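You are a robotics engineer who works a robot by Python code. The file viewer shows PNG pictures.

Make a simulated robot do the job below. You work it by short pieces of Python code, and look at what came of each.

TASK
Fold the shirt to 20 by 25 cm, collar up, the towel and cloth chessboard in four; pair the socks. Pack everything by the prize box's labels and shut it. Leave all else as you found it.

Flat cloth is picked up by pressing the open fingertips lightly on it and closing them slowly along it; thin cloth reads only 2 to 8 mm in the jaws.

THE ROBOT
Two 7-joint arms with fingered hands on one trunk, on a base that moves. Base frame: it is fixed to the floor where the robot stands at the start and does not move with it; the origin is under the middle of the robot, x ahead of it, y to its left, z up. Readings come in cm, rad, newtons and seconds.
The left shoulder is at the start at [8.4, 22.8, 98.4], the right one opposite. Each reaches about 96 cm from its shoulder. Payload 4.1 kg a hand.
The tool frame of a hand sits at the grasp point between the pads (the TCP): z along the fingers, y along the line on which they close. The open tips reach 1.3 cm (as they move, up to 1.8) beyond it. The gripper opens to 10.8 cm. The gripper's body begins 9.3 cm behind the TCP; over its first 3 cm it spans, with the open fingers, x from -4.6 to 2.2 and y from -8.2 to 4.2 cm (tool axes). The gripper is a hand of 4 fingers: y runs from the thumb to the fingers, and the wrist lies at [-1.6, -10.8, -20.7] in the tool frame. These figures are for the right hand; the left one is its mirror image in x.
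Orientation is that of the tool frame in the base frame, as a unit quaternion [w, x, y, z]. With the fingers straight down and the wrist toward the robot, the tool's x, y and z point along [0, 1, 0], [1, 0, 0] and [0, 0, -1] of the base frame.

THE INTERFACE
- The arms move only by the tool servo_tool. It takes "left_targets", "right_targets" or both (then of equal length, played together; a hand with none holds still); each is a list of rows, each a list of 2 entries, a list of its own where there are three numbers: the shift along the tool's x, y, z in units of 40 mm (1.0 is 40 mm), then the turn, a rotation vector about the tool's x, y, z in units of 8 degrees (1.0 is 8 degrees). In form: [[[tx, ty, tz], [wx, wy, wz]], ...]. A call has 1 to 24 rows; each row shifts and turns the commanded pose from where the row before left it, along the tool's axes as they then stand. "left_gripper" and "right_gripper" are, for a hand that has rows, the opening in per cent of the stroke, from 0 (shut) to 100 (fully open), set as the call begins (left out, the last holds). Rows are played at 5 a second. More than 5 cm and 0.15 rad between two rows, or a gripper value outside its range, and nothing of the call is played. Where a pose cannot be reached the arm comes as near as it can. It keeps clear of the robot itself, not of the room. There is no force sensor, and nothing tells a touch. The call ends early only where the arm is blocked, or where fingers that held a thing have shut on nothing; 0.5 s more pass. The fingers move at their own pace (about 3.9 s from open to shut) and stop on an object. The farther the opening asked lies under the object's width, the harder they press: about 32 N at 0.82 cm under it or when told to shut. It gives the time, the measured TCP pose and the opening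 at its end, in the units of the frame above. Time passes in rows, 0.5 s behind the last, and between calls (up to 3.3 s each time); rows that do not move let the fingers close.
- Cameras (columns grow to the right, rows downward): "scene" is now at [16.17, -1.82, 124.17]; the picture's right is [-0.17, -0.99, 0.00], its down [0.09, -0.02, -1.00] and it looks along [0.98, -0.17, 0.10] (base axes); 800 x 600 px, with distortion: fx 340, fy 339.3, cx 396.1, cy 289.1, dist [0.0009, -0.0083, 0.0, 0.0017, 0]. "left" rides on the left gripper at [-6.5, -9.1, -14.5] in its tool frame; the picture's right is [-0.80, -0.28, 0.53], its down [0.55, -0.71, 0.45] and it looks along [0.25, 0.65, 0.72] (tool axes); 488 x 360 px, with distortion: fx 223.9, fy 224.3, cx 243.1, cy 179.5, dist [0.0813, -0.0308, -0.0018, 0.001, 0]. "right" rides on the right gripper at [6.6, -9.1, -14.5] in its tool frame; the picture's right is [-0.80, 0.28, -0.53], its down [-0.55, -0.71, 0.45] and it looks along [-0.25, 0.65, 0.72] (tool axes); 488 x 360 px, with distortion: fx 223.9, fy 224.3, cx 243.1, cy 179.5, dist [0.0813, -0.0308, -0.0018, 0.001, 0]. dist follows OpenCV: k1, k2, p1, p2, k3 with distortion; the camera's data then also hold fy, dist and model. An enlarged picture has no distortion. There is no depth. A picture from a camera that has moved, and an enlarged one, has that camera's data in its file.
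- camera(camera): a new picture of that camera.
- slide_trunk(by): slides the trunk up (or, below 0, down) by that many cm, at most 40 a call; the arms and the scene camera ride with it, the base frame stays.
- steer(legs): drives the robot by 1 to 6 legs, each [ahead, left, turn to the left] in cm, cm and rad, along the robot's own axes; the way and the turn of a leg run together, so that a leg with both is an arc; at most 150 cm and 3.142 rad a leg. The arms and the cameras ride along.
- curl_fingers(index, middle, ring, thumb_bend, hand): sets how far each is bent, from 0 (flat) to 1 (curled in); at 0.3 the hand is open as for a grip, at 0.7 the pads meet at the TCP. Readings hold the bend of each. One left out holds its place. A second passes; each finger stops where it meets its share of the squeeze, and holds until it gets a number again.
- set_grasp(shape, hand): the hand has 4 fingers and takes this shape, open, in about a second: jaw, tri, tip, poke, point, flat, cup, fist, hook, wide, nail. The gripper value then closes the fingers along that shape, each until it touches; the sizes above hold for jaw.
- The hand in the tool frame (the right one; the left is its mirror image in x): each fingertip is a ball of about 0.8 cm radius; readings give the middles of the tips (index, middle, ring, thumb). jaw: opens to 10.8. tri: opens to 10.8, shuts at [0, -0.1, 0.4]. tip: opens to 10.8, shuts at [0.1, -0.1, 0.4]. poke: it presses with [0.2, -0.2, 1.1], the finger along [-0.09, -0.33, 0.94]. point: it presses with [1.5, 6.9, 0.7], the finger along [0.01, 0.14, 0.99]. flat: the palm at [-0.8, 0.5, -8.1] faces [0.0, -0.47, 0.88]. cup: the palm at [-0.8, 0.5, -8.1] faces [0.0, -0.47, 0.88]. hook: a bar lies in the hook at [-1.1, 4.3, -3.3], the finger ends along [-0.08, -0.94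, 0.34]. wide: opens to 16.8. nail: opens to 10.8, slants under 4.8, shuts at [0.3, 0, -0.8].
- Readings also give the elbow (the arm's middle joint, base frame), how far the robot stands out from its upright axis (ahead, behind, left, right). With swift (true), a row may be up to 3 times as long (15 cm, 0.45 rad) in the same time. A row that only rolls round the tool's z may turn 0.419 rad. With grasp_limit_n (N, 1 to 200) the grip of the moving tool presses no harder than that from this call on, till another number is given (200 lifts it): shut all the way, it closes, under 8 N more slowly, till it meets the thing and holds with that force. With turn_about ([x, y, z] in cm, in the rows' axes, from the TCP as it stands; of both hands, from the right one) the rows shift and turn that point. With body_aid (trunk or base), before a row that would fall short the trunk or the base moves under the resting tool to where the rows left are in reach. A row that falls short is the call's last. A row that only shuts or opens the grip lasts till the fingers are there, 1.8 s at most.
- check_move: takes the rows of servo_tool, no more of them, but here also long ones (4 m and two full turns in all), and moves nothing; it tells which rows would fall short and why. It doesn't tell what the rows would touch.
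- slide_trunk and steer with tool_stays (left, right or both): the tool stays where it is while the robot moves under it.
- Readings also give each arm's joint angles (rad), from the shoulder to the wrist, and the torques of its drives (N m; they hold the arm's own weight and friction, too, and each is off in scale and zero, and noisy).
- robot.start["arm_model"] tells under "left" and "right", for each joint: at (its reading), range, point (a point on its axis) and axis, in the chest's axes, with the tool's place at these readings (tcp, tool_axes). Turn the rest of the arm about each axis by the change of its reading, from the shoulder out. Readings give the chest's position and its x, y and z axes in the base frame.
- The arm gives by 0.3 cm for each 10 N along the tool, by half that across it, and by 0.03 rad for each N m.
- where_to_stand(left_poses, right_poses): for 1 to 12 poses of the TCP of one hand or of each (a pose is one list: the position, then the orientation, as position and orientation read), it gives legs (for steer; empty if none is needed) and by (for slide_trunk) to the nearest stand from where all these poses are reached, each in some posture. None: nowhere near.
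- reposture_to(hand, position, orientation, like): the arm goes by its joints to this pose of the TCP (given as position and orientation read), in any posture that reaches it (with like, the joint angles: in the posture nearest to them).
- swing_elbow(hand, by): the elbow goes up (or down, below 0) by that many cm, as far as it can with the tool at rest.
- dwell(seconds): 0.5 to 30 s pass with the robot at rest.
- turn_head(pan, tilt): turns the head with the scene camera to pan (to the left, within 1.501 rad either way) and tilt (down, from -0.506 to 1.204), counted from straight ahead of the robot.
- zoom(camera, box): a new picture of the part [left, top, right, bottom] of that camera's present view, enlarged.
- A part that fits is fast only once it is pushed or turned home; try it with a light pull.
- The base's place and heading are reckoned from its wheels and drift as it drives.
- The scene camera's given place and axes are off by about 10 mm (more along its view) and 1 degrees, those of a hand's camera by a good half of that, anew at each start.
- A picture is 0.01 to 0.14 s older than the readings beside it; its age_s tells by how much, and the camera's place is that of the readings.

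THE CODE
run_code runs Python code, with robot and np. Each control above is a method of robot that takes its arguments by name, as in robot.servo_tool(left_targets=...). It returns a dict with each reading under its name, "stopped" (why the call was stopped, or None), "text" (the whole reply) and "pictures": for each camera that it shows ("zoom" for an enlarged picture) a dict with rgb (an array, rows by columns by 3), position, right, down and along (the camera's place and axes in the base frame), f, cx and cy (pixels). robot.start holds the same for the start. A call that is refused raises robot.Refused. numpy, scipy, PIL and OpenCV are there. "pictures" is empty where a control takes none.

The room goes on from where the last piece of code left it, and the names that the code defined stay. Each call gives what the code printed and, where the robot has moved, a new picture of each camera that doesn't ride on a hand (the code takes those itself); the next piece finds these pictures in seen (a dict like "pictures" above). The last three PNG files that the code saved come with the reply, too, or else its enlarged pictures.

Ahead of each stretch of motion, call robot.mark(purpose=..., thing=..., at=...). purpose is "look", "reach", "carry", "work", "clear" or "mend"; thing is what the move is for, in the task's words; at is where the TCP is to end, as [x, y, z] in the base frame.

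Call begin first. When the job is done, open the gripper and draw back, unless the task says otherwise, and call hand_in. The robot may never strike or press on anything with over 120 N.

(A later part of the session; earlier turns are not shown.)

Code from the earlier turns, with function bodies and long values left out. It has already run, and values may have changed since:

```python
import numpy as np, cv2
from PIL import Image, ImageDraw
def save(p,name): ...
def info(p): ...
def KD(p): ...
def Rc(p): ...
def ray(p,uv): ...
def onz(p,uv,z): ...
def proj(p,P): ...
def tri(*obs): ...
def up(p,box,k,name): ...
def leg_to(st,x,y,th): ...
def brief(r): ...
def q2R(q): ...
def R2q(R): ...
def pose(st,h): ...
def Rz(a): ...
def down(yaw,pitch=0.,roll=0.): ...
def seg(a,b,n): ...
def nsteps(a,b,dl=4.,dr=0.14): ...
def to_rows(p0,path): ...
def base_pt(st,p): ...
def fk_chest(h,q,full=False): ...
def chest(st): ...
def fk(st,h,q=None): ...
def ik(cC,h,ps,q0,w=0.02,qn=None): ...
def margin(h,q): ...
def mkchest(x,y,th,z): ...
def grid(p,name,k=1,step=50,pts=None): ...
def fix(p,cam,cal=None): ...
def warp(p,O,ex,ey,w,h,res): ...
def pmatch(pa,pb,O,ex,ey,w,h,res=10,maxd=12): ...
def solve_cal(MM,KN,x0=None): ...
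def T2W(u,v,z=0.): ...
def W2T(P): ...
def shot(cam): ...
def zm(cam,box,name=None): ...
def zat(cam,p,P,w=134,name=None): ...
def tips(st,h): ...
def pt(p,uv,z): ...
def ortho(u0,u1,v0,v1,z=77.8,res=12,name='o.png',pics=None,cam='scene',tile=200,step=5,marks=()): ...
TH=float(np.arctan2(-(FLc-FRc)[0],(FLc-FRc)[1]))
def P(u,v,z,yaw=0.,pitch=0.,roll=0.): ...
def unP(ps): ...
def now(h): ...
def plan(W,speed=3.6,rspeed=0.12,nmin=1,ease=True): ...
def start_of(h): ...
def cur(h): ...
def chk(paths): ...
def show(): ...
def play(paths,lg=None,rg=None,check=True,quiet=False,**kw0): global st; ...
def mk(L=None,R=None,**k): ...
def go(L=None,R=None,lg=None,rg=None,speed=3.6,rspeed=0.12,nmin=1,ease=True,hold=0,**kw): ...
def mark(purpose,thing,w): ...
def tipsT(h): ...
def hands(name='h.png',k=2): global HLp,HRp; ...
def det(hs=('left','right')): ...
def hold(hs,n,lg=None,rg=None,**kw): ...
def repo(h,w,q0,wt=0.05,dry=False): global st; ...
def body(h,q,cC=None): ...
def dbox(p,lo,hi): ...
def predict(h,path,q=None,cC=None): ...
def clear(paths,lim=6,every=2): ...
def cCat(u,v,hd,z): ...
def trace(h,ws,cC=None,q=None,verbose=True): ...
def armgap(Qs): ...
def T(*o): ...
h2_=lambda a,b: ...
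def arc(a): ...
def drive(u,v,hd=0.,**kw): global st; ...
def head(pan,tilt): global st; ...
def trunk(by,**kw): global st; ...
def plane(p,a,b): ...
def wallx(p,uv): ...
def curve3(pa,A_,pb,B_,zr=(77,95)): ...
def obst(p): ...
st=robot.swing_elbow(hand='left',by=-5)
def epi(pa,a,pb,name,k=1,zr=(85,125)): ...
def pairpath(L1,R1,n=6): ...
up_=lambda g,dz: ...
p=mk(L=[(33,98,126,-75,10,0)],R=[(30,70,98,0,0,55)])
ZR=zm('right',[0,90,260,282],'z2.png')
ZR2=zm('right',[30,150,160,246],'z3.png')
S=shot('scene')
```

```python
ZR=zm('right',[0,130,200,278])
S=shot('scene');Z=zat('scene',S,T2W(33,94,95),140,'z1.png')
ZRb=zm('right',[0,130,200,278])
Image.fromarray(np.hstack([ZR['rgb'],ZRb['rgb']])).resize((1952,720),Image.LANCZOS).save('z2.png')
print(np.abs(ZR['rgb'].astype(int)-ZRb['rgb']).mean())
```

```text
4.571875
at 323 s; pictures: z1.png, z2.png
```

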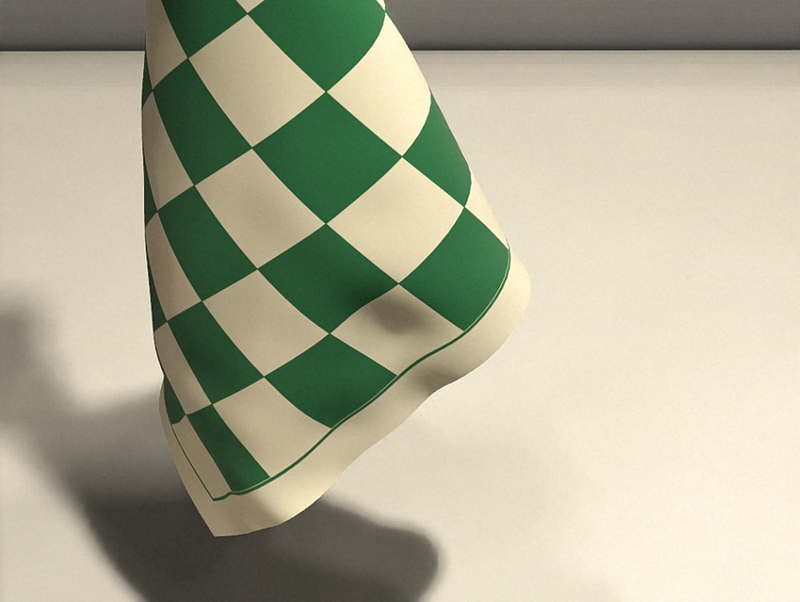

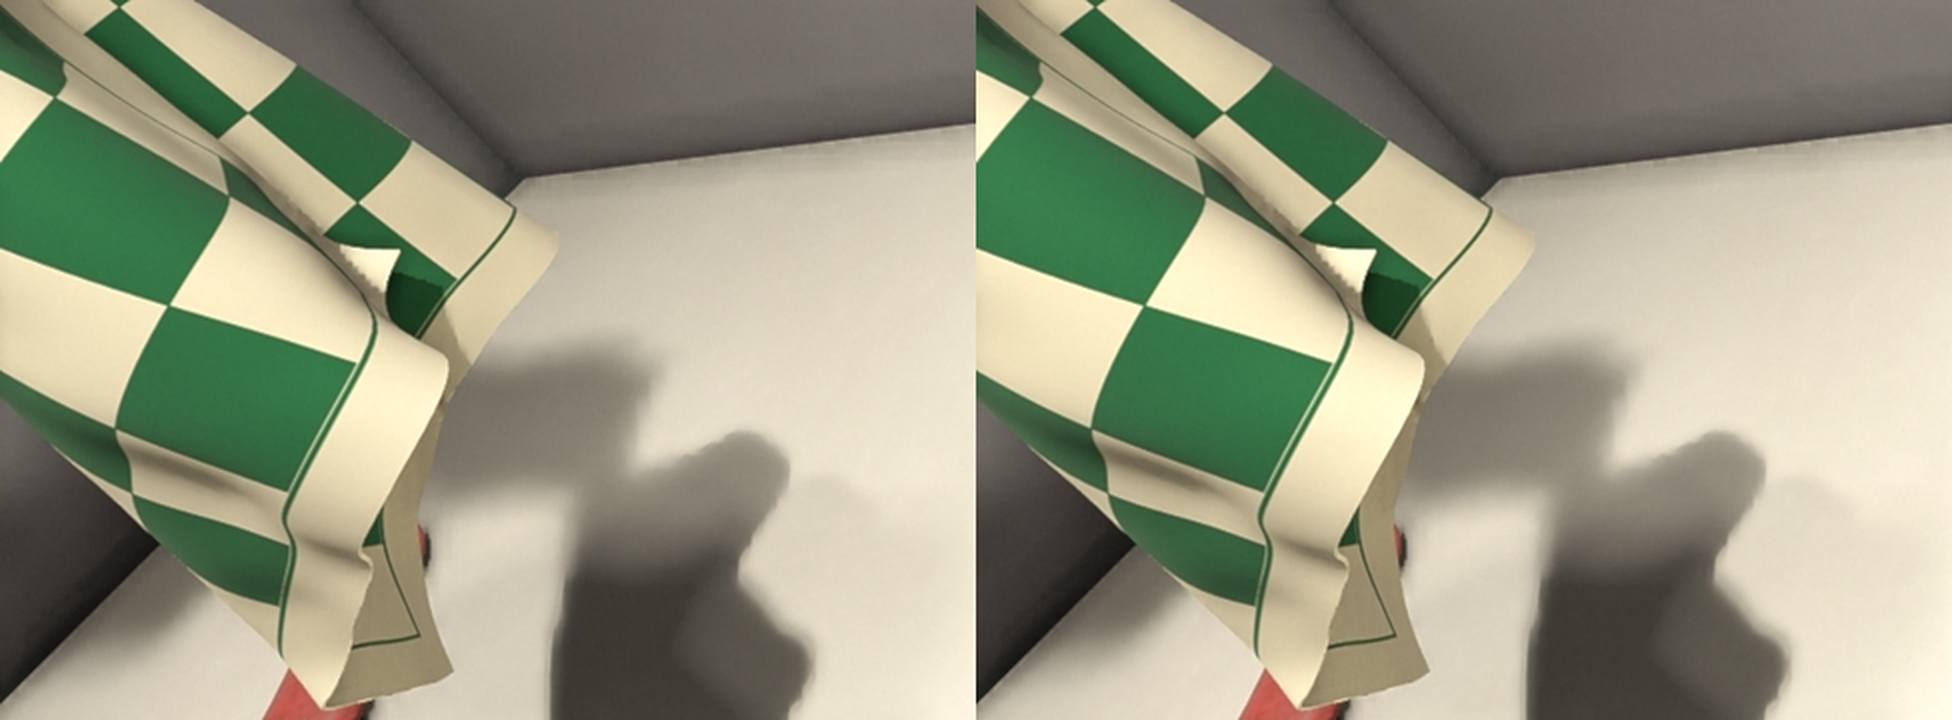

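```python
h2=lambda x,y:(x/2,y/2)
print('bottom',T((Z,(215,535)),(ZR,h2(452,670))),T((Z,(215,535)),(ZR,h2(325,708))))
print('green corner',T((Z,(215,498)),(ZR,h2(418,636))))
cz=[(464,207),(402,156),(399,284),(326,223),(330,333),(326,92),(264,377),(463,330),(398,375),(332,428)]
cr=[(170,304),(115,428),(228,197),(55,97),(132,492),(357,361),(291,492),(290,543),(281,603)]
for b in cr:
    r=sorted([(T((Z,a),(ZR,h2(*b)))[1][0],a,T((Z,a),(ZR,h2(*b)))[0].round(1)) for a in cz],key=lambda x:x[0])[:2]
    print(b,r)
d=ray(ZR,h2(398,248))[0];o=np.array(ZR['position']);A=pose(st,'left')[0]
for s in range(30,48,2): X=o+d*s;print(s,W2T(X).round(1),np.linalg.norm(X-A).round(1))
```

```text
bottom (array([ 28.74, 102.54,  85.6 ]), array([0.05, 0.05])) (array([ 25.92, 101.4 ,  89.27]), array([0.06, 0.06]))
green corner (array([ 29.  , 102.18,  87.74]), array([0.01, 0.01]))
(170, 304) [(np.float64(0.03), (464, 207), array([ 29.4,  90.6, 104. ])), (np.float64(0.32), (326, 223), array([ 30.6,  95.8, 102.3]))]
(115, 428) [(np.float64(0.03), (399, 284), array([ 27.4,  92.9, 102.1])), (np.float64(0.8), (330, 333), array([ 27.4,  95.6, 100.8]))]
(228, 197) [(np.float64(0.37), (402, 156), array([ 32.4,  93. , 104. ])), (np.float64(0.68), (326, 92), array([ 34.2,  96. , 104.1]))]
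(55, 97) [(np.float64(0.51), (326, 92), array([ 32.3,  95.3, 107.2])), (np.float64(1.41), (402, 156), array([ 30.7,  92.4, 107. ]))]
(132, 492) [(np.float64(0.02), (330, 333), array([ 27. ,  95.6, 100. ])), (np.float64(0.23), (463, 330), array([ 26. ,  90.7, 101.6]))]
(357, 361) [(np.float64(0.59), (399, 284), array([31.4, 93.7, 98.7])), (np.float64(0.62), (326, 223), array([33.2, 96.6, 98.5]))]
(291, 492) [(np.float64(0.0), (463, 330), array([27.9, 91. , 99.2])), (np.float64(0.26), (330, 333), array([29.2, 96.2, 97.2]))]
(290, 543) [(np.float64(0.04), (398, 375), array([27.5, 93.5, 97.2])), (np.float64(0.32), (264, 377), array([28.8, 98.9, 95. ]))]
(281, 603) [(np.float64(0.06), (332, 428), array([26.7, 96.1, 95.1])), (np.float64(0.66), (398, 375), array([26.8, 93.3, 97. ]))]
30 [ 32.1  87.5 102.7] 25.6
32 [ 32.9  89.3 102.1] 25.5
34 [ 33.6  91.1 101.4] 25.6
36 [ 34.4  92.8 100.8] 25.8
38 [ 35.1  94.6 100.2] 26.1
40 [35.8 96.3 99.6] 26.6
42 [36.6 98.1 99. ] 27.3
44 [37.3 99.8 98.4] 28.1
46 [ 38.  101.6  97.7] 28.9
at 323 s; pictures: none, as the robot has not moved
```

```python
edgeR=[h2(*p) for p in [(436,352),(446,360),(448,375),(440,405),(420,445),(395,490),(372,530),(360,552),(372,570),(362,615),(350,660),(335,700)]]
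r=curve3(Z,[(522,262),(529,280),(529,297),(520,318),(500,347),(470,375),(437,393),(400,425),(350,465)],ZR,edgeR,(85,110))
lineR=[h2(*p) for p in [(350,285),(368,303),(376,322),(370,345),(357,361),(320,430),(291,492),(286,520),(290,543)]]
r=curve3(Z,[(509,248),(509,265),(500,290),(483,313),(463,330)],ZR,lineR,(85,110))
for ro in (55,62,68):
    p=mk(R=[(30.3,82,101.5,0,0,ro),(30.3,90.3,101.8,0,0,ro)]);print(ro,chk(p));Q=clear(p)
```

```text
(522, 262) [array([31.3, 89. , 99.2])]
(529, 280) [array([30.6, 88.7, 99. ])]
(529, 297) [array([29.9, 88.7, 98.8])]
(520, 318) [array([29.2, 89. , 98.4])]
(500, 347) [array([28.3, 89.8, 97.8])]
(470, 375) [array([27.6, 90.9, 97. ])]
(437, 393) [array([27.8, 92.2, 95.8])]
(400, 425) [array([27.3, 93.7, 94.5])]
(350, 465) [array([26.7, 95.7, 92.9])]
(509, 248) [array([ 30.4,  89.3, 100.9])]
(509, 265) [array([ 29.7,  89.3, 100.7])]
(500, 290) [array([ 28.9,  89.6, 100.3])]
(483, 313) [array([28.2, 90.2, 99.7])]
(463, 330) [array([27.9, 91. , 99.2])]
55 (True, 'every row is in reach')
 clear right {} end q [ 0.61  0.48 -0.87  1.94  0.39 -0.83  1.62] min margin 0.49
62 (True, 'every row is in reach')
 clear right {} end q [ 0.54  0.45 -0.81  1.92  0.41 -0.72  1.59] min margin 0.52
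68 (True, 'every row is in reach')
 clear right {} end q [ 0.49  0.42 -0.77  1.89  0.45 -0.62  1.56] min margin 0.53
at 323 s; pictures: scene
```

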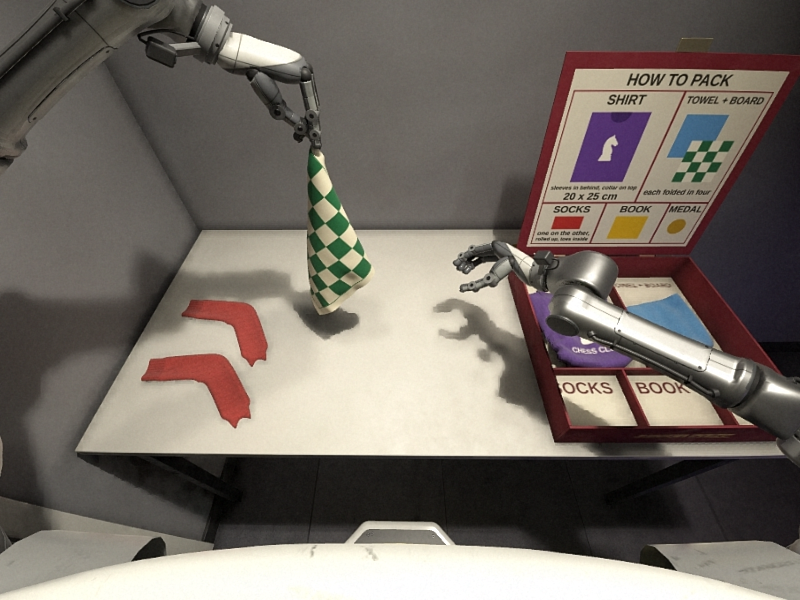

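```python
g=(30.4,90.7,101.0,0,0,65)
mark('reach','cloth chessboard',g)
go(R=[(30.4,83,101.3,0,0,64),g],rg=55,speed=3.0,quiet=True)
print(now('right'),st['right_width'],tipsT('right'))
hands()
S=shot('scene');Z=zat('scene',S,T2W(31,90,100),120,'z1.png')
```

```text
[ 30.38  90.81 101.    -0.05  -0.15  64.73] 5.71 [[ 34.21  91.59 101.61]
 [ 34.19  90.8   99.84]
 [ 34.2   89.61  98.48]
 [ 26.71  90.93 100.49]]
at 328 s; pictures: scene, h.png, z1.png
```

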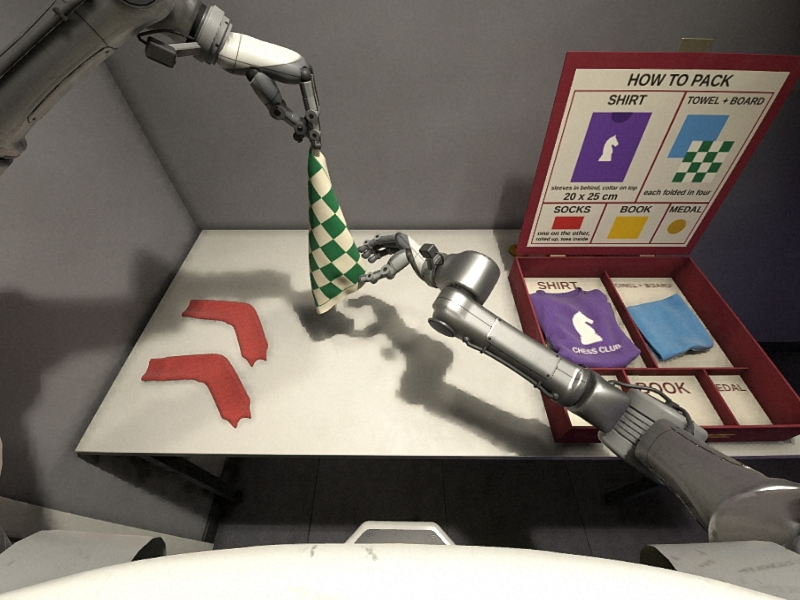

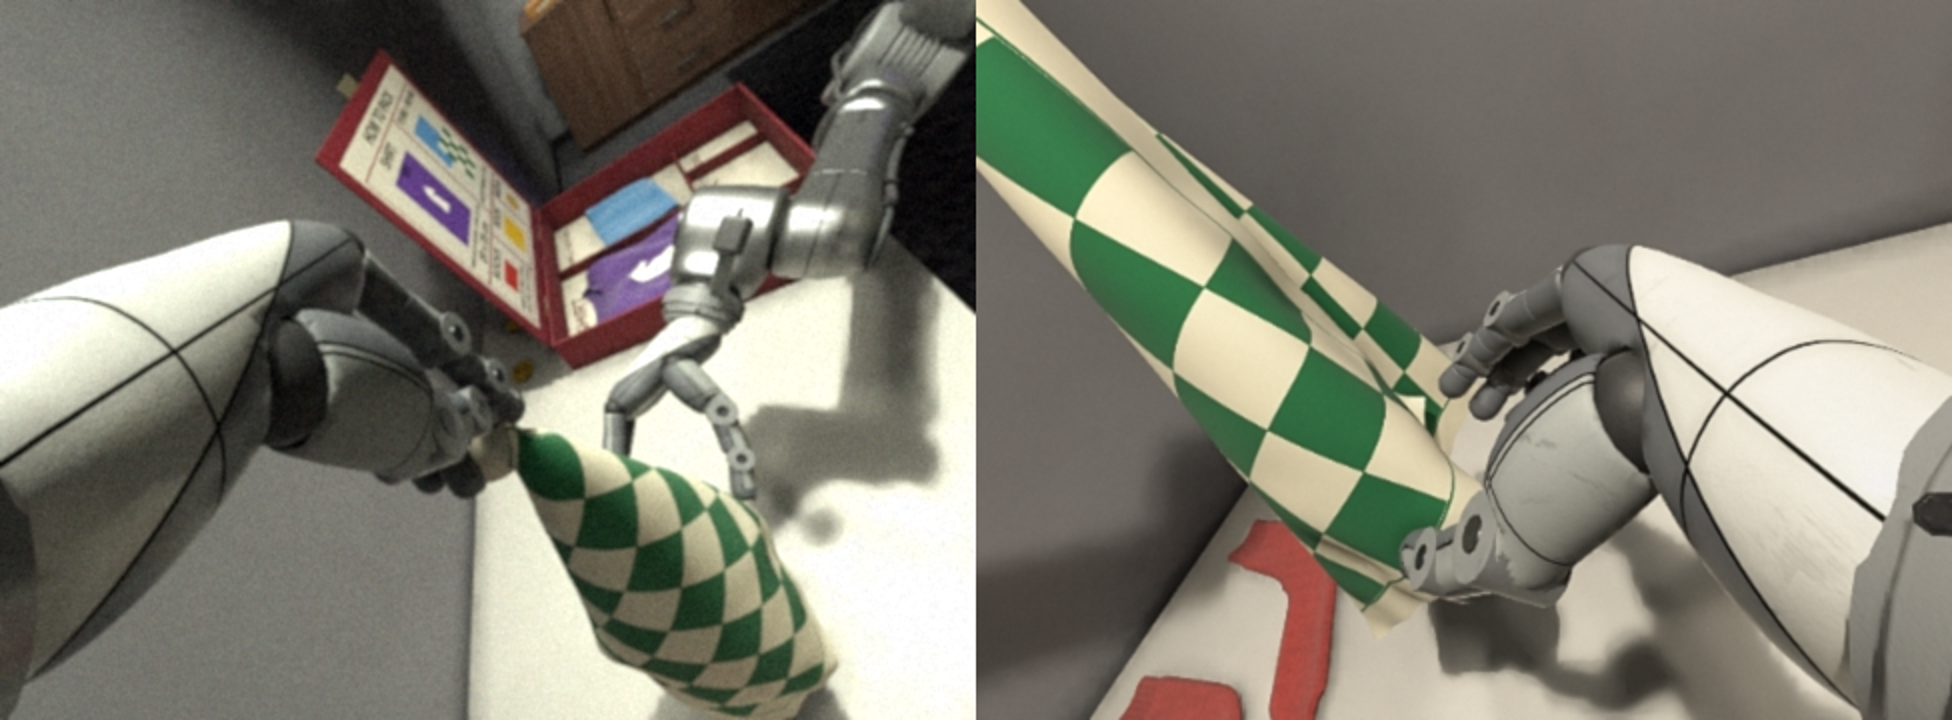

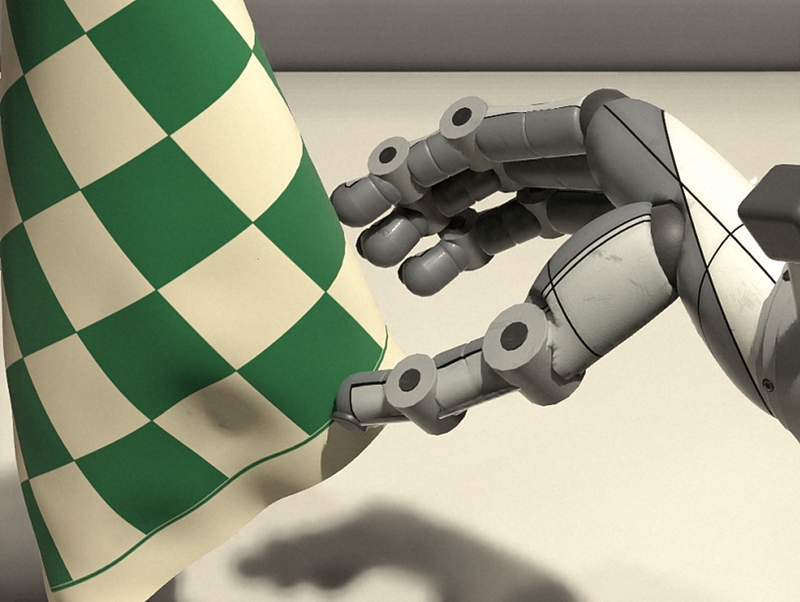

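```python
ZRc=zm('right',[170,150,290,238],'z2.png')
Image.fromarray(ZRc['rgb']).resize((976,720),Image.LANCZOS).save('z2.png')
print(T((ZR,h2(398,248)),(HRp,h2(1425-976,398))))
o=ortho(10,52,0,56,z=79.3,res=18,name='o.png')
```

```text
(array([ 35.06,  94.59, 100.17]), array([0.05, 0.05]))
at 329 s; pictures: z2.png, o.png
```

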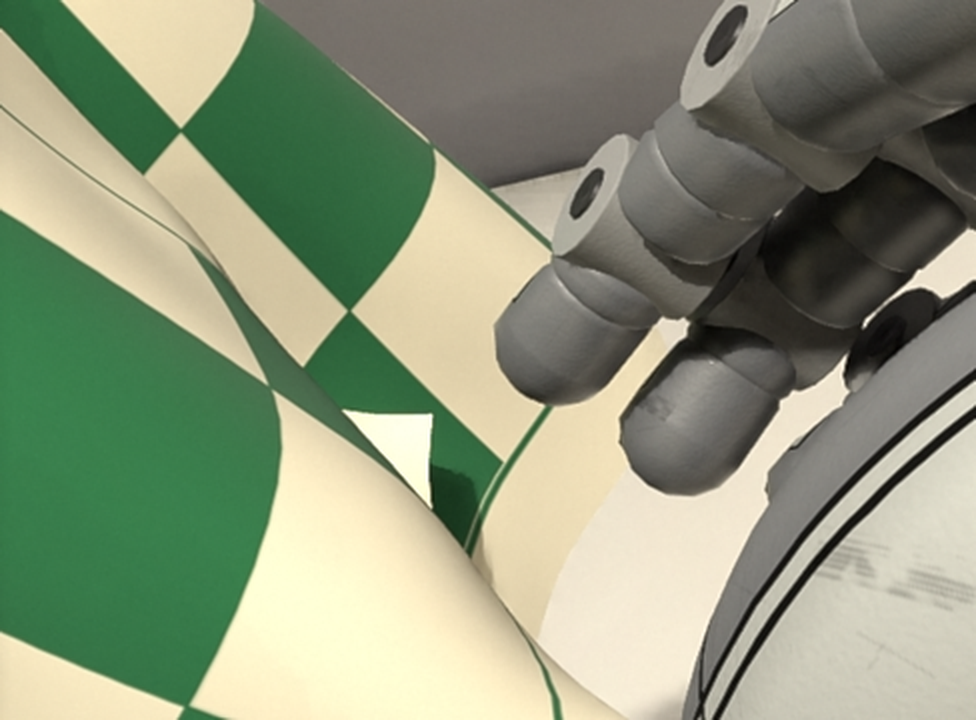

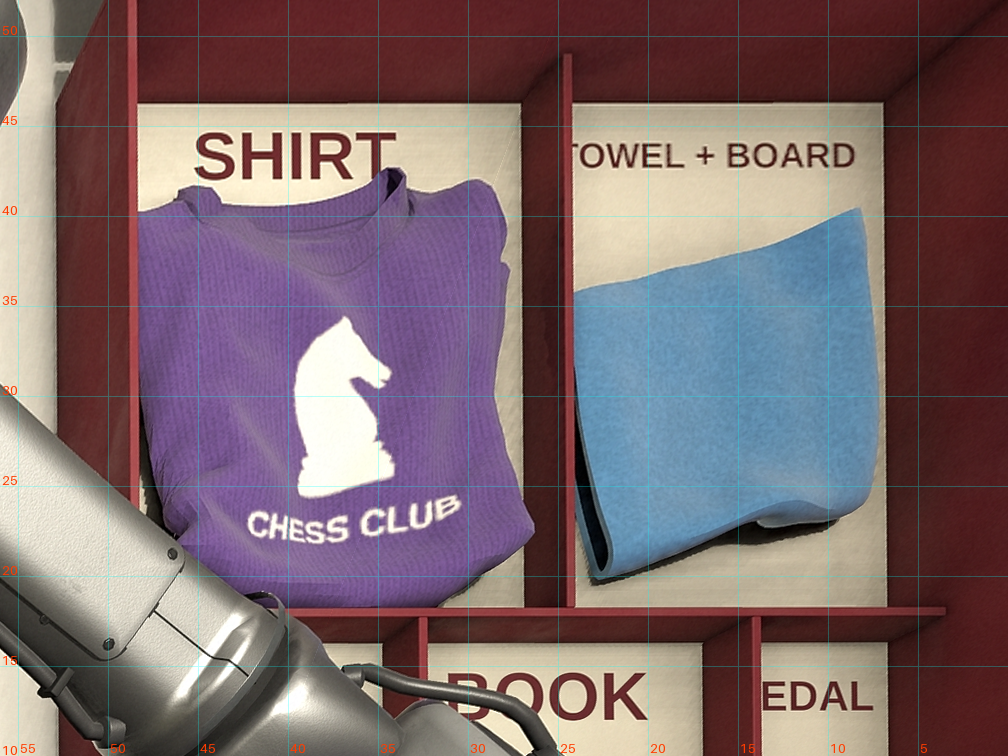

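```python
go(R=[(30.4,91.1,101.0,0,0,65)],rg=0,hold=10,quiet=True)
print(now('right'),st['right_width'],tipsT('right'))
hands()
S=shot('scene');Z=zat('scene',S,T2W(31,90,100),120,'z1.png')
```

```text
[ 30.31  91.2  100.99  -0.11  -0.19  64.69] 0.0 [[ 30.49  91.91 101.54]
 [ 30.44  91.36 100.09]
 [ 30.47  89.97  98.45]
 [ 29.15  91.59 100.79]]
at 333 s; pictures: scene, h.png, z1.png
```

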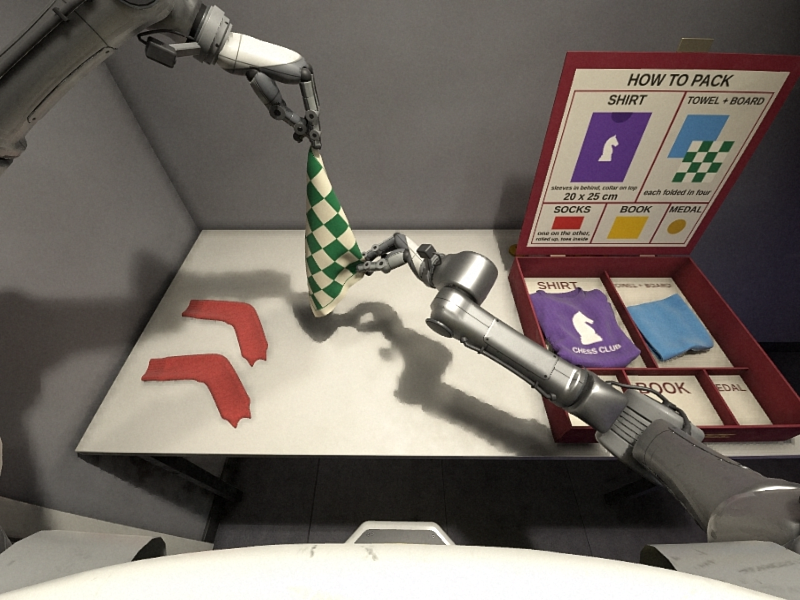

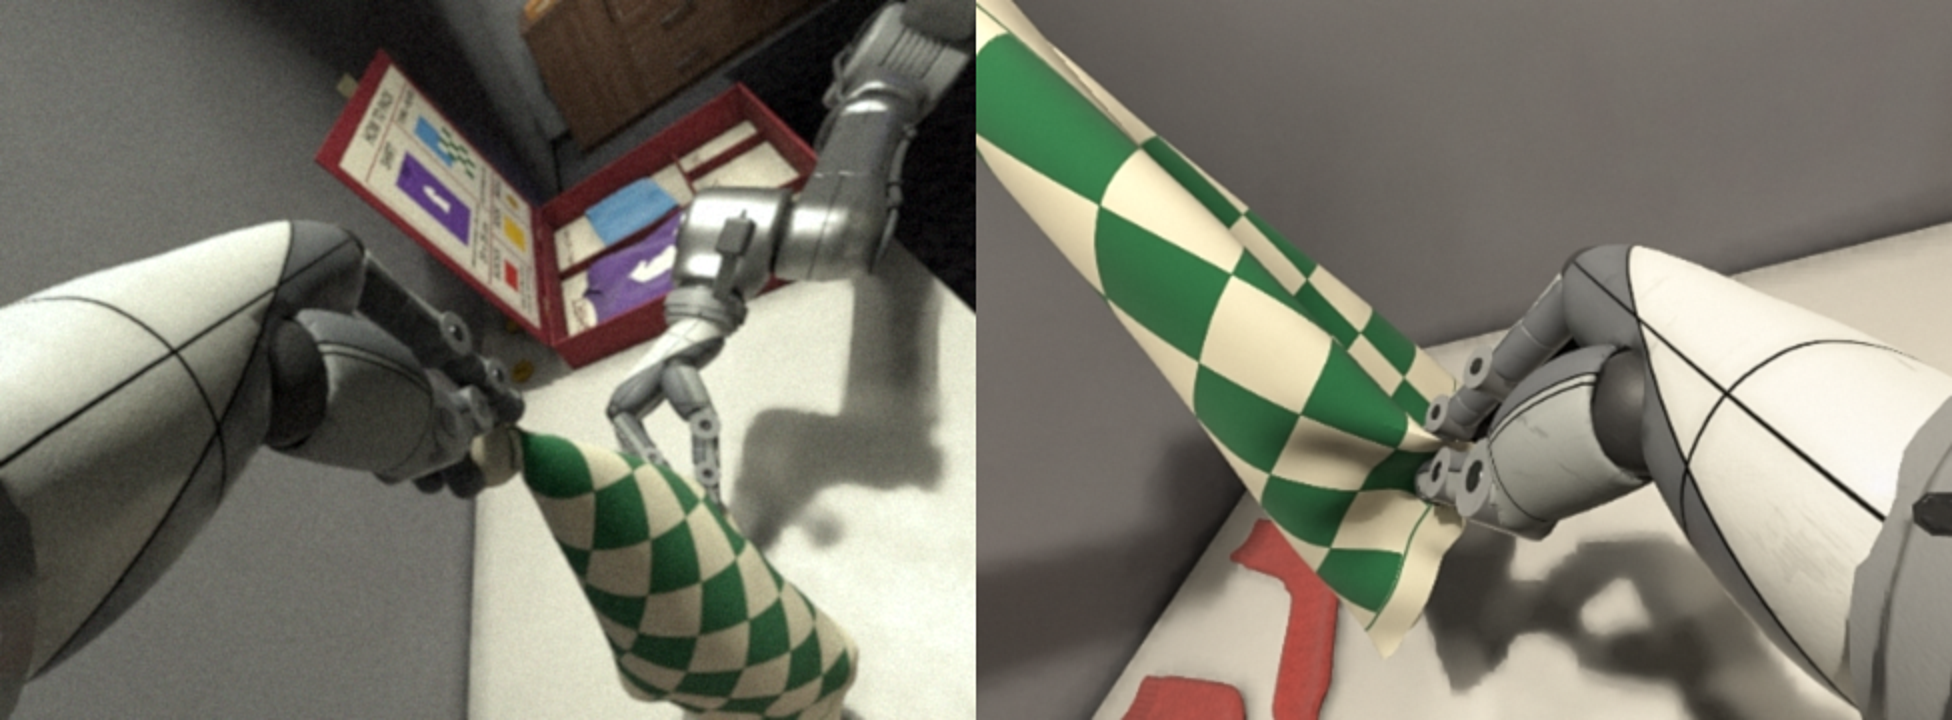

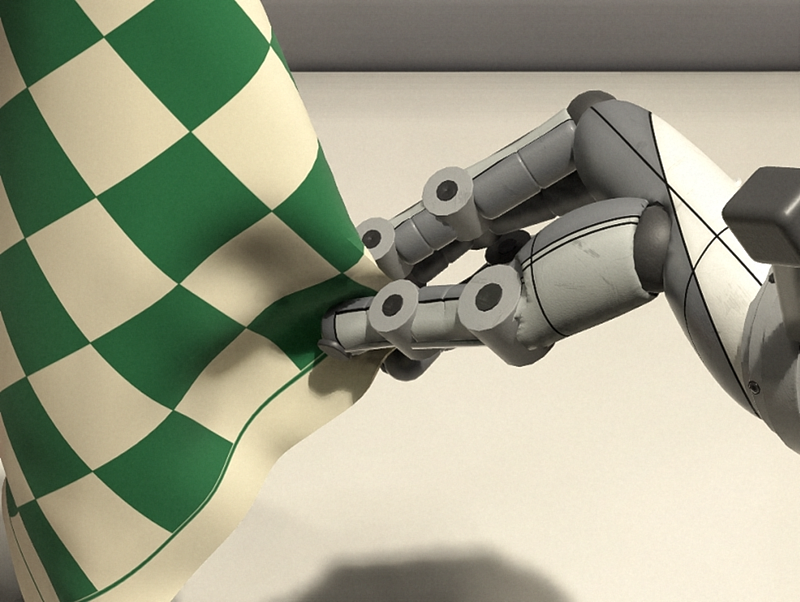

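```python
L1=(39,98.5,113,-70,25,0);R1=(39,73.2,111.5,0,10,10)
r=pairpath(L1,R1);print(type(r),len(r));print(r if not isinstance(r,dict) else r.keys())
```

```text
<class 'tuple'> 2
([(np.float64(34.09267499688926), np.float64(99.03557367939263), np.float64(124.76631427988677), np.float64(-74.16666666666666), np.float64(12.500000000000002), np.float64(-5.300924469105862e-15)), (np.float64(35.1363042747306), np.float64(99.79494168697774), np.float64(123.05237626081167), np.float64(-73.33333333333333), np.float64(15.0), np.float64(-4.240739575284689e-15)), (np.float64(36.13873215493669), np.float64(100.18627040607316), np.float64(120.9269331829971), np.float64(-72.5), np.float64(17.5), np.float64(-3.1805546814635168e-15)), (np.float64(37.109492404645586), np.float64(100.13431139026815), np.float64(118.47569444571249), np.float64(-71.66666666666666), np.float64(20.0), np.float64(-2.1203697876423446e-15)), (np.float64(38.059384574303536), np.float64(99.58346938077942), np.float64(115.7975064886184), np.float64(-70.83333333333333), np.float64(22.5), np.float64(-1.0601848938211727e-15)), (np.float64(39.00000000000265), np.float64(98.49999999999851), np.float64(113.00000000002501), np.float64(-70.0), np.float64(25.0), np.float64(0.0))], [(np.float64(31.74065833644406), np.float64(87.16442632060739), np.float64(101.81701905344651), np.float64(-1.0601848938211724e-14), np.float64(1.6666666666666665), np.float64(55.833333333333336)), (np.float64(33.13036239193605), np.float64(83.50505831302227), np.float64(103.11429040585496), np.float64(-8.481479150569379e-15), np.float64(3.333333333333333), np.float64(46.66666666666667)), (np.float64(34.5612678450633), np.float64(80.21372959392681), np.float64(104.82306681700287), np.float64(-6.3611093629270335e-15), np.float64(5.0), np.float64(37.5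)), (np.float64(36.02384092868774), np.float64(77.36568860973185), np.float64(106.85763888762082), np.float64(-4.240739575284689e-15), np.float64(6.666666666666666), np.float64(28.333333333333336)), (np.float64(37.50728209236313), np.float64(75.01653061922057), np.float64(109.11916017804826), np.float64(-2.1203697876423454e-15), np.float64(8.333333333333332), np.float64(19.16666666666667)), (np.float64(38.99999999999735), np.float64(73.20000000000148), np.float64(111.49999999997499), np.float64(0.0), np.float64(10.0), np.float64(10.0))])
at 333 s; pictures: none, as the robot has not moved
```

```python
p=mk(L=r[0],R=r[1],speed=3.0);print(chk(p),len(p['left']));Q=clear(p);armgap(Q)
print([round(float(np.linalg.norm(a[0]-b[0])),1) for a,b in zip(p['left'],p['right'])])
mark('work','cloth chessboard',R1)
for h in p:p[h]+=[p[h][-1]]*2
play(p)
hands()
S=shot('scene');Z=zat('scene',S,T2W(39,86,100),280,'z1.png')
```

```text
(True, 'every row is in reach') 10
 clear left {} end q [ 0.95  0.95 -0.65  1.67  1.84 -0.91 -0.57] min margin 0.76
 clear right {} end q [ 1.04  0.79 -0.95  1.96  0.59 -1.35  1.33] min margin 0.52
 arm gap (22.0, 'palm', 'cam', 4)
[26.0, 25.9, 25.9, 25.8, 25.7, 25.6, 25.6, 25.5, 25.4, 25.3]
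t 337.1 stopped None base [-32.13  83.63] -0.009 chest 129.51
  left [ 39.    98.61 113.03 -70.06  24.84   0.12] err [-0.    0.11  0.03] w 0.0 elbow [  4. 133. 121.] q [ 0.94  0.95 -0.63  1.69  1.82 -0.92 -0.55]
  right [ 38.97  73.29 111.52  -0.11  10.03  10.2 ] err [-0.03  0.09  0.02] w 0.0 elbow [  8.  40. 120.] q [ 1.04  0.8  -0.95  1.98  0.59 -1.35  1.34]
at 338 s; pictures: scene, h.png, z1.png
```

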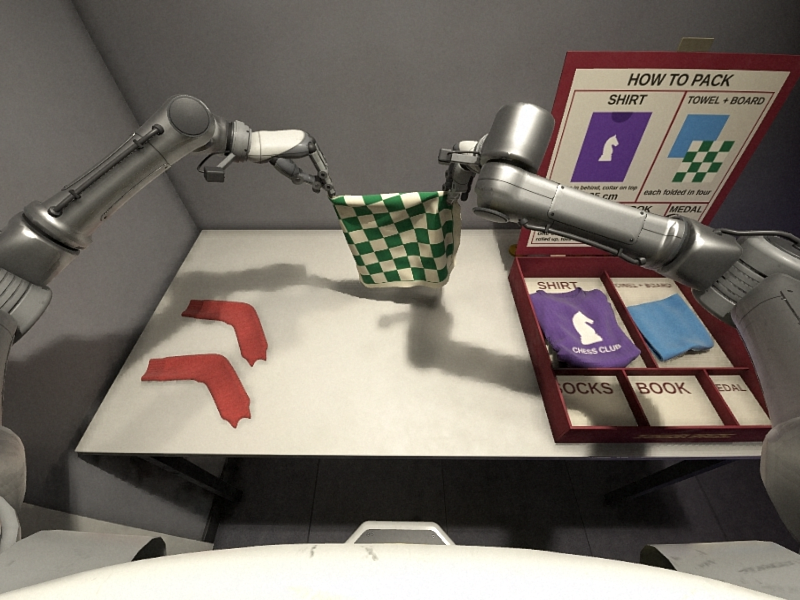

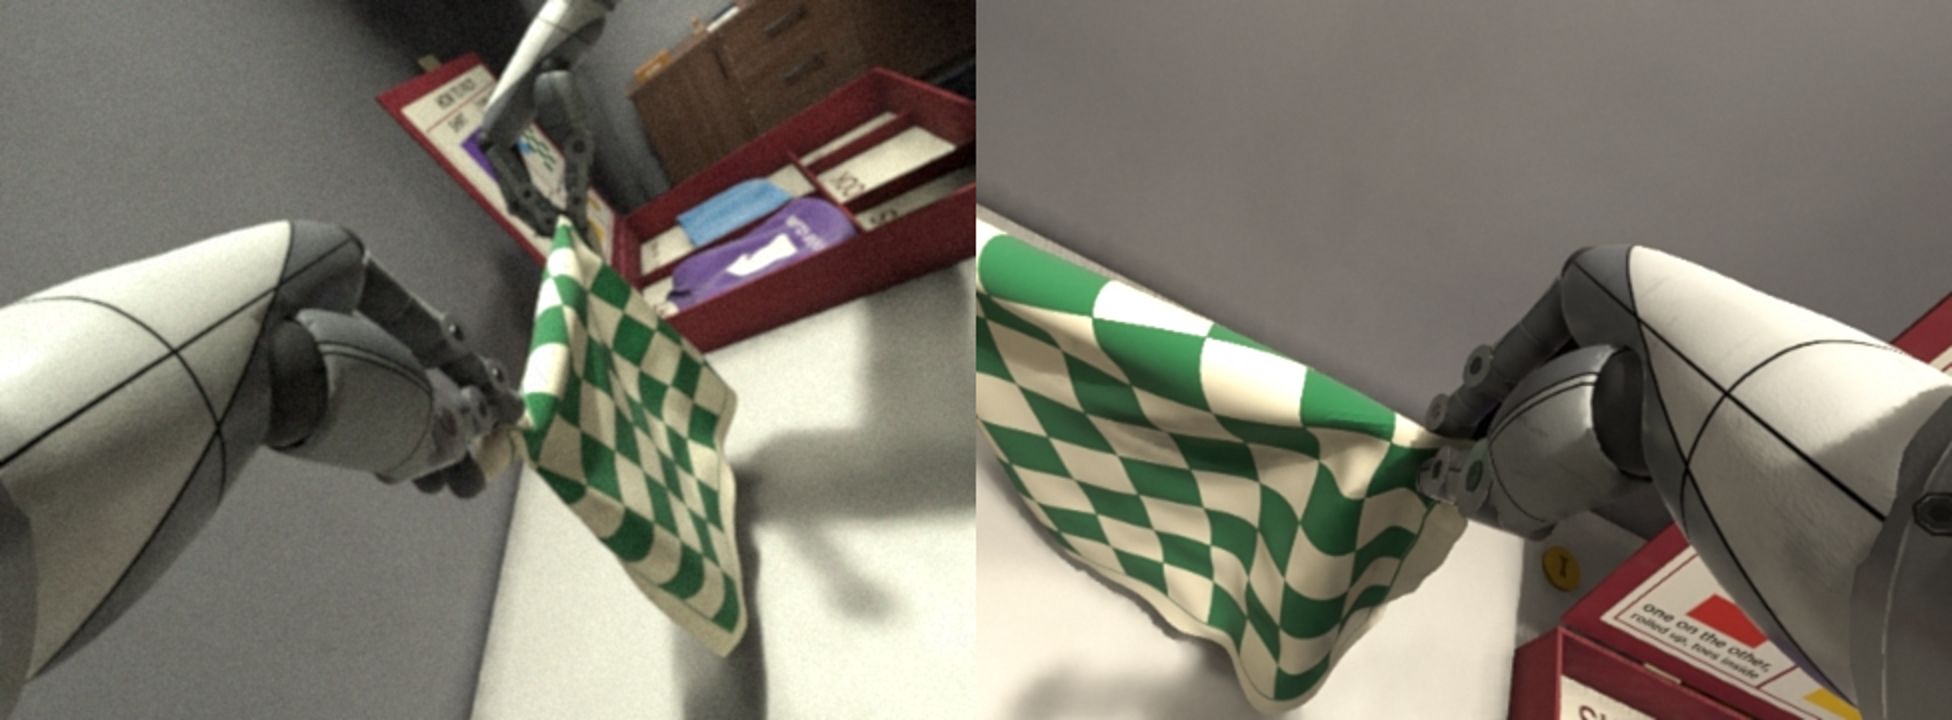

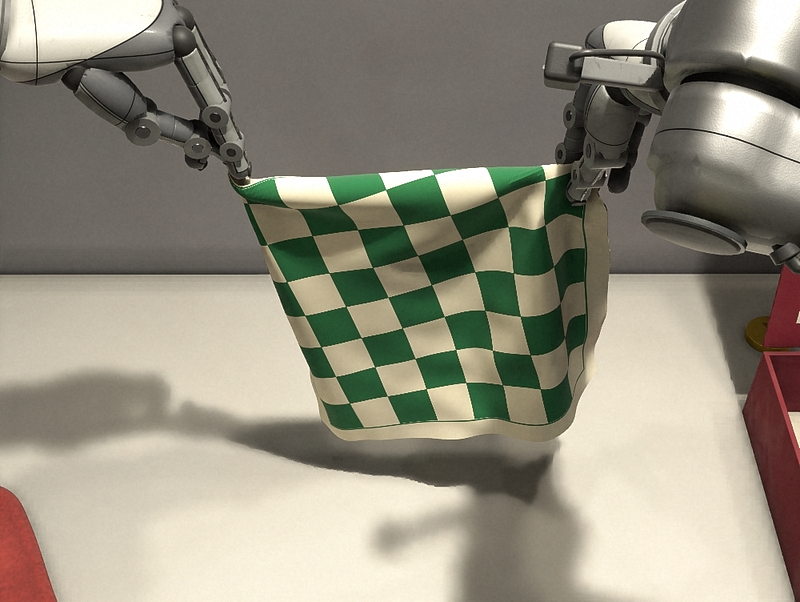

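```python
print([W2T(Z['position']+ray(Z,uv)[0]*((39-W2T(Z['position'])[0])/Rz(-TH).apply(ray(Z,uv)[0])[0])).round(1) for uv in [(340,440),(450,437),(560,440)]])
Lw=[(44,98.6,106,-70,22,0),(38,98.4,99,-68,18,6),(29,98.2,90,-65,14,14),(20,98,83.3,-62,12,20),(12.5,98,80.6,-60,10,22)]
Rw=[(45,73.3,104,0,10,8),(41,73.3,96.5,4,14,6),(34,73.5,88.5,8,20,4),(26.5,73.7,83,12,25,2),(20,73.9,80.6,15,28,0)]
p=mk(L=Lw,R=Rw,speed=2.8);print(chk(p),len(p['left']));Q=clear(p);armgap(Q)
print([round(float(np.linalg.norm(a[0]-b[0])),1) for a,b in zip(p['left'],p['right'])])
```

```text
[array([39. , 92.2, 83.4]), array([39. , 82.1, 83.8]), array([39. , 72. , 83.4])]
(True, 'every row is in reach') 20
 clear left {} end q [-0.11  0.62 -0.75  2.18  0.1  -0.78 -0.16] min margin 0.33
 clear right {('fore', 'box'): (4.2, 16), ('fore', 'table'): (5.7, 18), ('thenar', 'table'): (5.4, 18)} end q [ 0.27  0.68 -1.21  1.84 -0.74 -0.88  1.57] min margin 0.67
 arm gap (16.0, 'palm', 'cam', 9)
[25.4, 25.4, 25.4, 25.4, 25.4, 25.4, 25.4, 25.4, 25.4, 25.3, 25.3, 25.3, 25.2, 25.2, 25.2, 25.1, 25.2, 25.2, 25.2, 25.2]
at 338 s; pictures: scene
```

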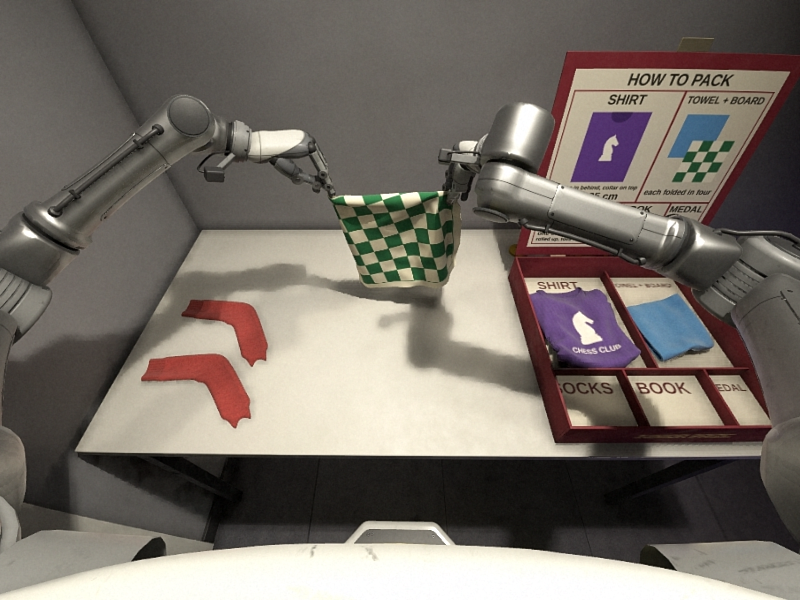

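```python
Lw=[(44,99,106,-70,22,0),(38,99.2,99,-68,18,6),(29,99.4,90,-65,14,14),(20,99.5,83.3,-62,12,20),(13,99.5,80.6,-60,10,22)]
Rw=[(45,73.7,104,0,10,8),(41,74.1,96.5,3,13,5),(34,74.7,88.5,6,17,2),(26.5,75.2,83,9,21,-1),(20.3,75.4,80.6,10,23,-3)]
p=mk(L=Lw,R=Rw,speed=2.8);Q=clear(p)
mark('work','cloth chessboard',Rw[-1])
play(p)
hands()
o=ortho(5,55,60,112,z=77.9,res=18,name='o.png')
```

```text
clear left {} end q [-0.12  0.64 -0.72  2.18  0.14 -0.76 -0.18] min margin 0.34
 clear right {('fore', 'box'): (5.5, 16)} end q [ 0.4   0.62 -1.34  1.87 -0.57 -1.16  1.54] min margin 0.65
t 342.7 stopped None base [-32.13  83.63] -0.009 chest 129.51
  left [ 12.94  99.51  80.61 -60.04  10.12  22.12] err [-0.06  0.01  0.01] w 0.0 elbow [-25. 131.  99.] q [-0.08  0.7  -0.79  2.17  0.08 -0.72 -0.07]
  right [20.23 75.48 80.69 10.   22.98 -2.68] err [-0.07  0.08  0.09] w 0.0 elbow [ -9.  41. 100.] q [ 0.4   0.63 -1.35  1.87 -0.57 -1.16  1.55]
at 343 s; pictures: scene, h.png, o.png
```

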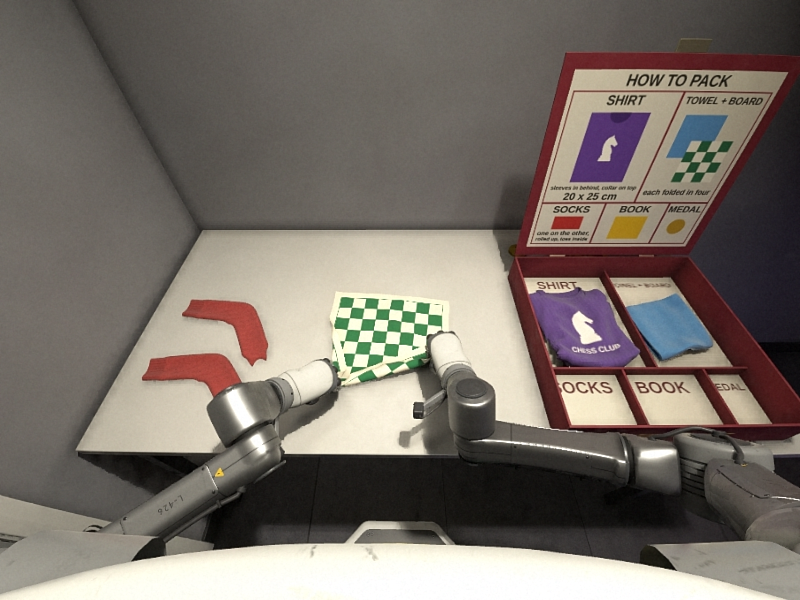

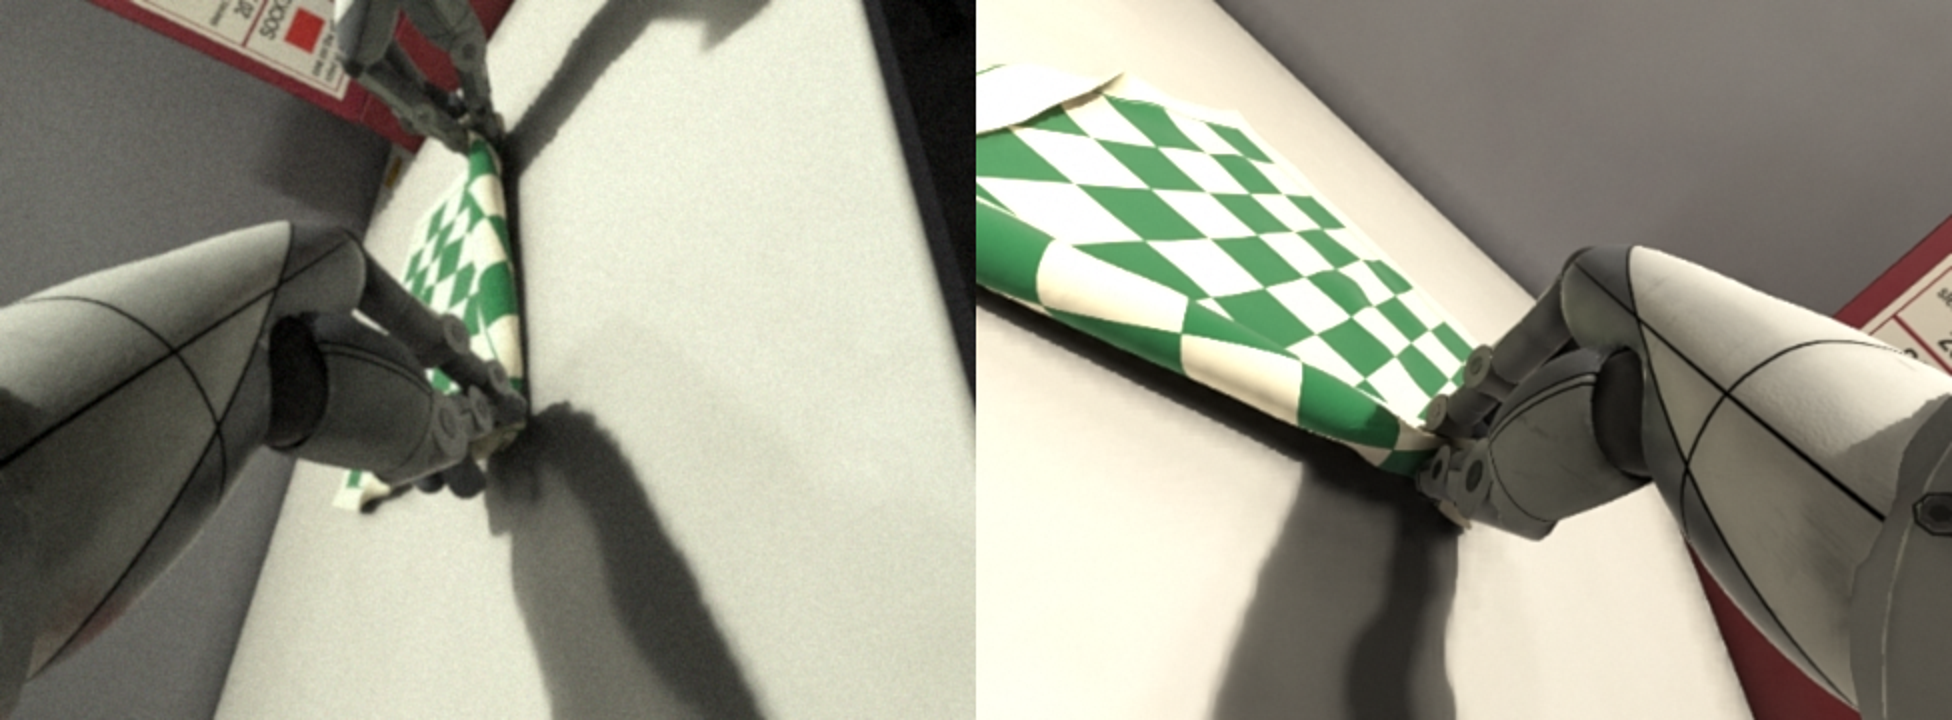

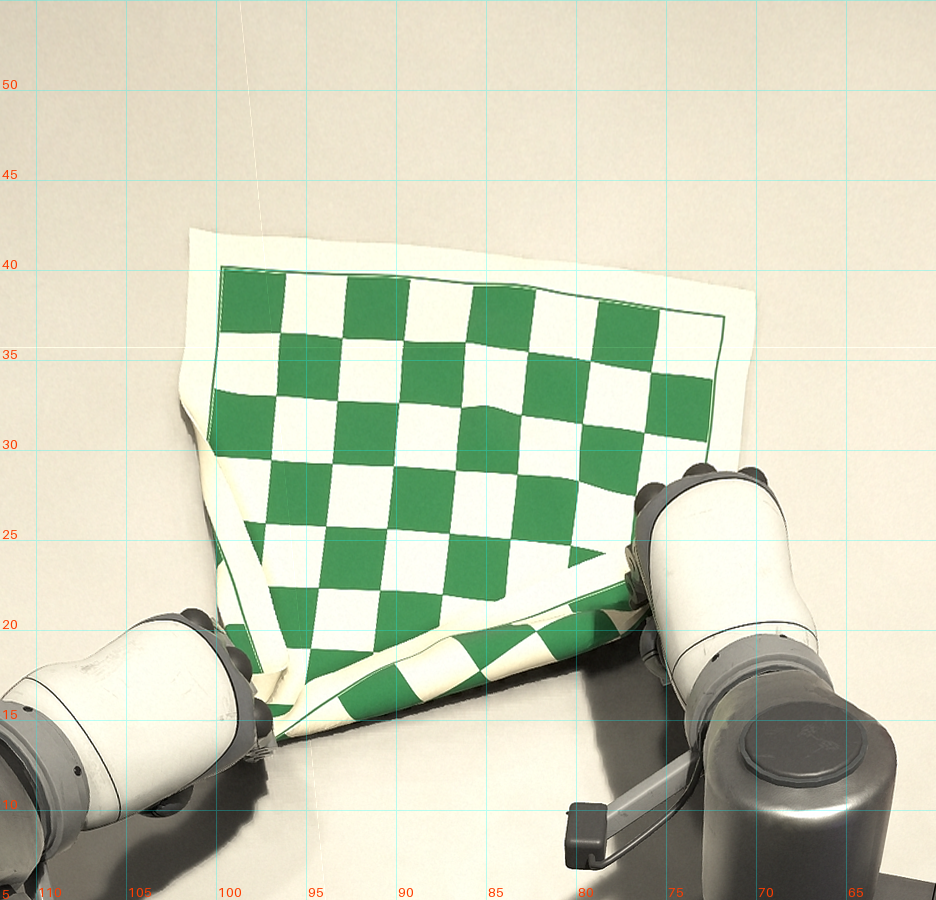

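```python
mark('clear','cloth chessboard',(14,72,88))
go(L=[(13,99.5,80.2,-60,10,22)],R=[(20.3,75.4,80.2,10,23,-3)],lg=35,rg=35,hold=3,quiet=True)
Lw=[(12,102,80.3,-58,10,20),(12,105,82,-50,10,14),(17,106,89,-30,8,5)]
Rw=[(15,75,80.1,10,22,-3),(11,74,81.5,10,20,-3),(13,70,89,8,14,0)]
p=mk(L=Lw,R=Rw,speed=2.4);Q=clear(p)
play(p)
hands()
o=ortho(5,50,60,112,z=77.9,res=18,name='o.png')
```

```text
clear left {('upper', 'handle'): (4.7, 4)} end q [ 0.01  0.73 -0.54  2.31  0.29 -1.11  0.36] min margin 0.2
 clear right {('thenar', 'table'): (5.7, 0)} end q [ 0.37  0.84 -1.3   2.33 -0.32 -1.37  1.42] min margin 0.18
t 348.3 stopped None base [-32.13  83.63] -0.009 chest 129.51
  left [ 17.01 106.05  89.01 -30.14   7.94   5.09] err [0.01 0.05 0.01] w 3.95 elbow [-22. 132. 100.] q [ 0.    0.73 -0.54  2.32  0.29 -1.12  0.36]
  right [12.95 70.13 88.93  7.89 13.97  0.04] err [-0.05  0.13 -0.07] w 3.76 elbow [-12.  34. 104.] q [ 0.35  0.83 -1.29  2.33 -0.33 -1.38  1.41]
at 348 s; pictures: scene, h.png, o.png
```

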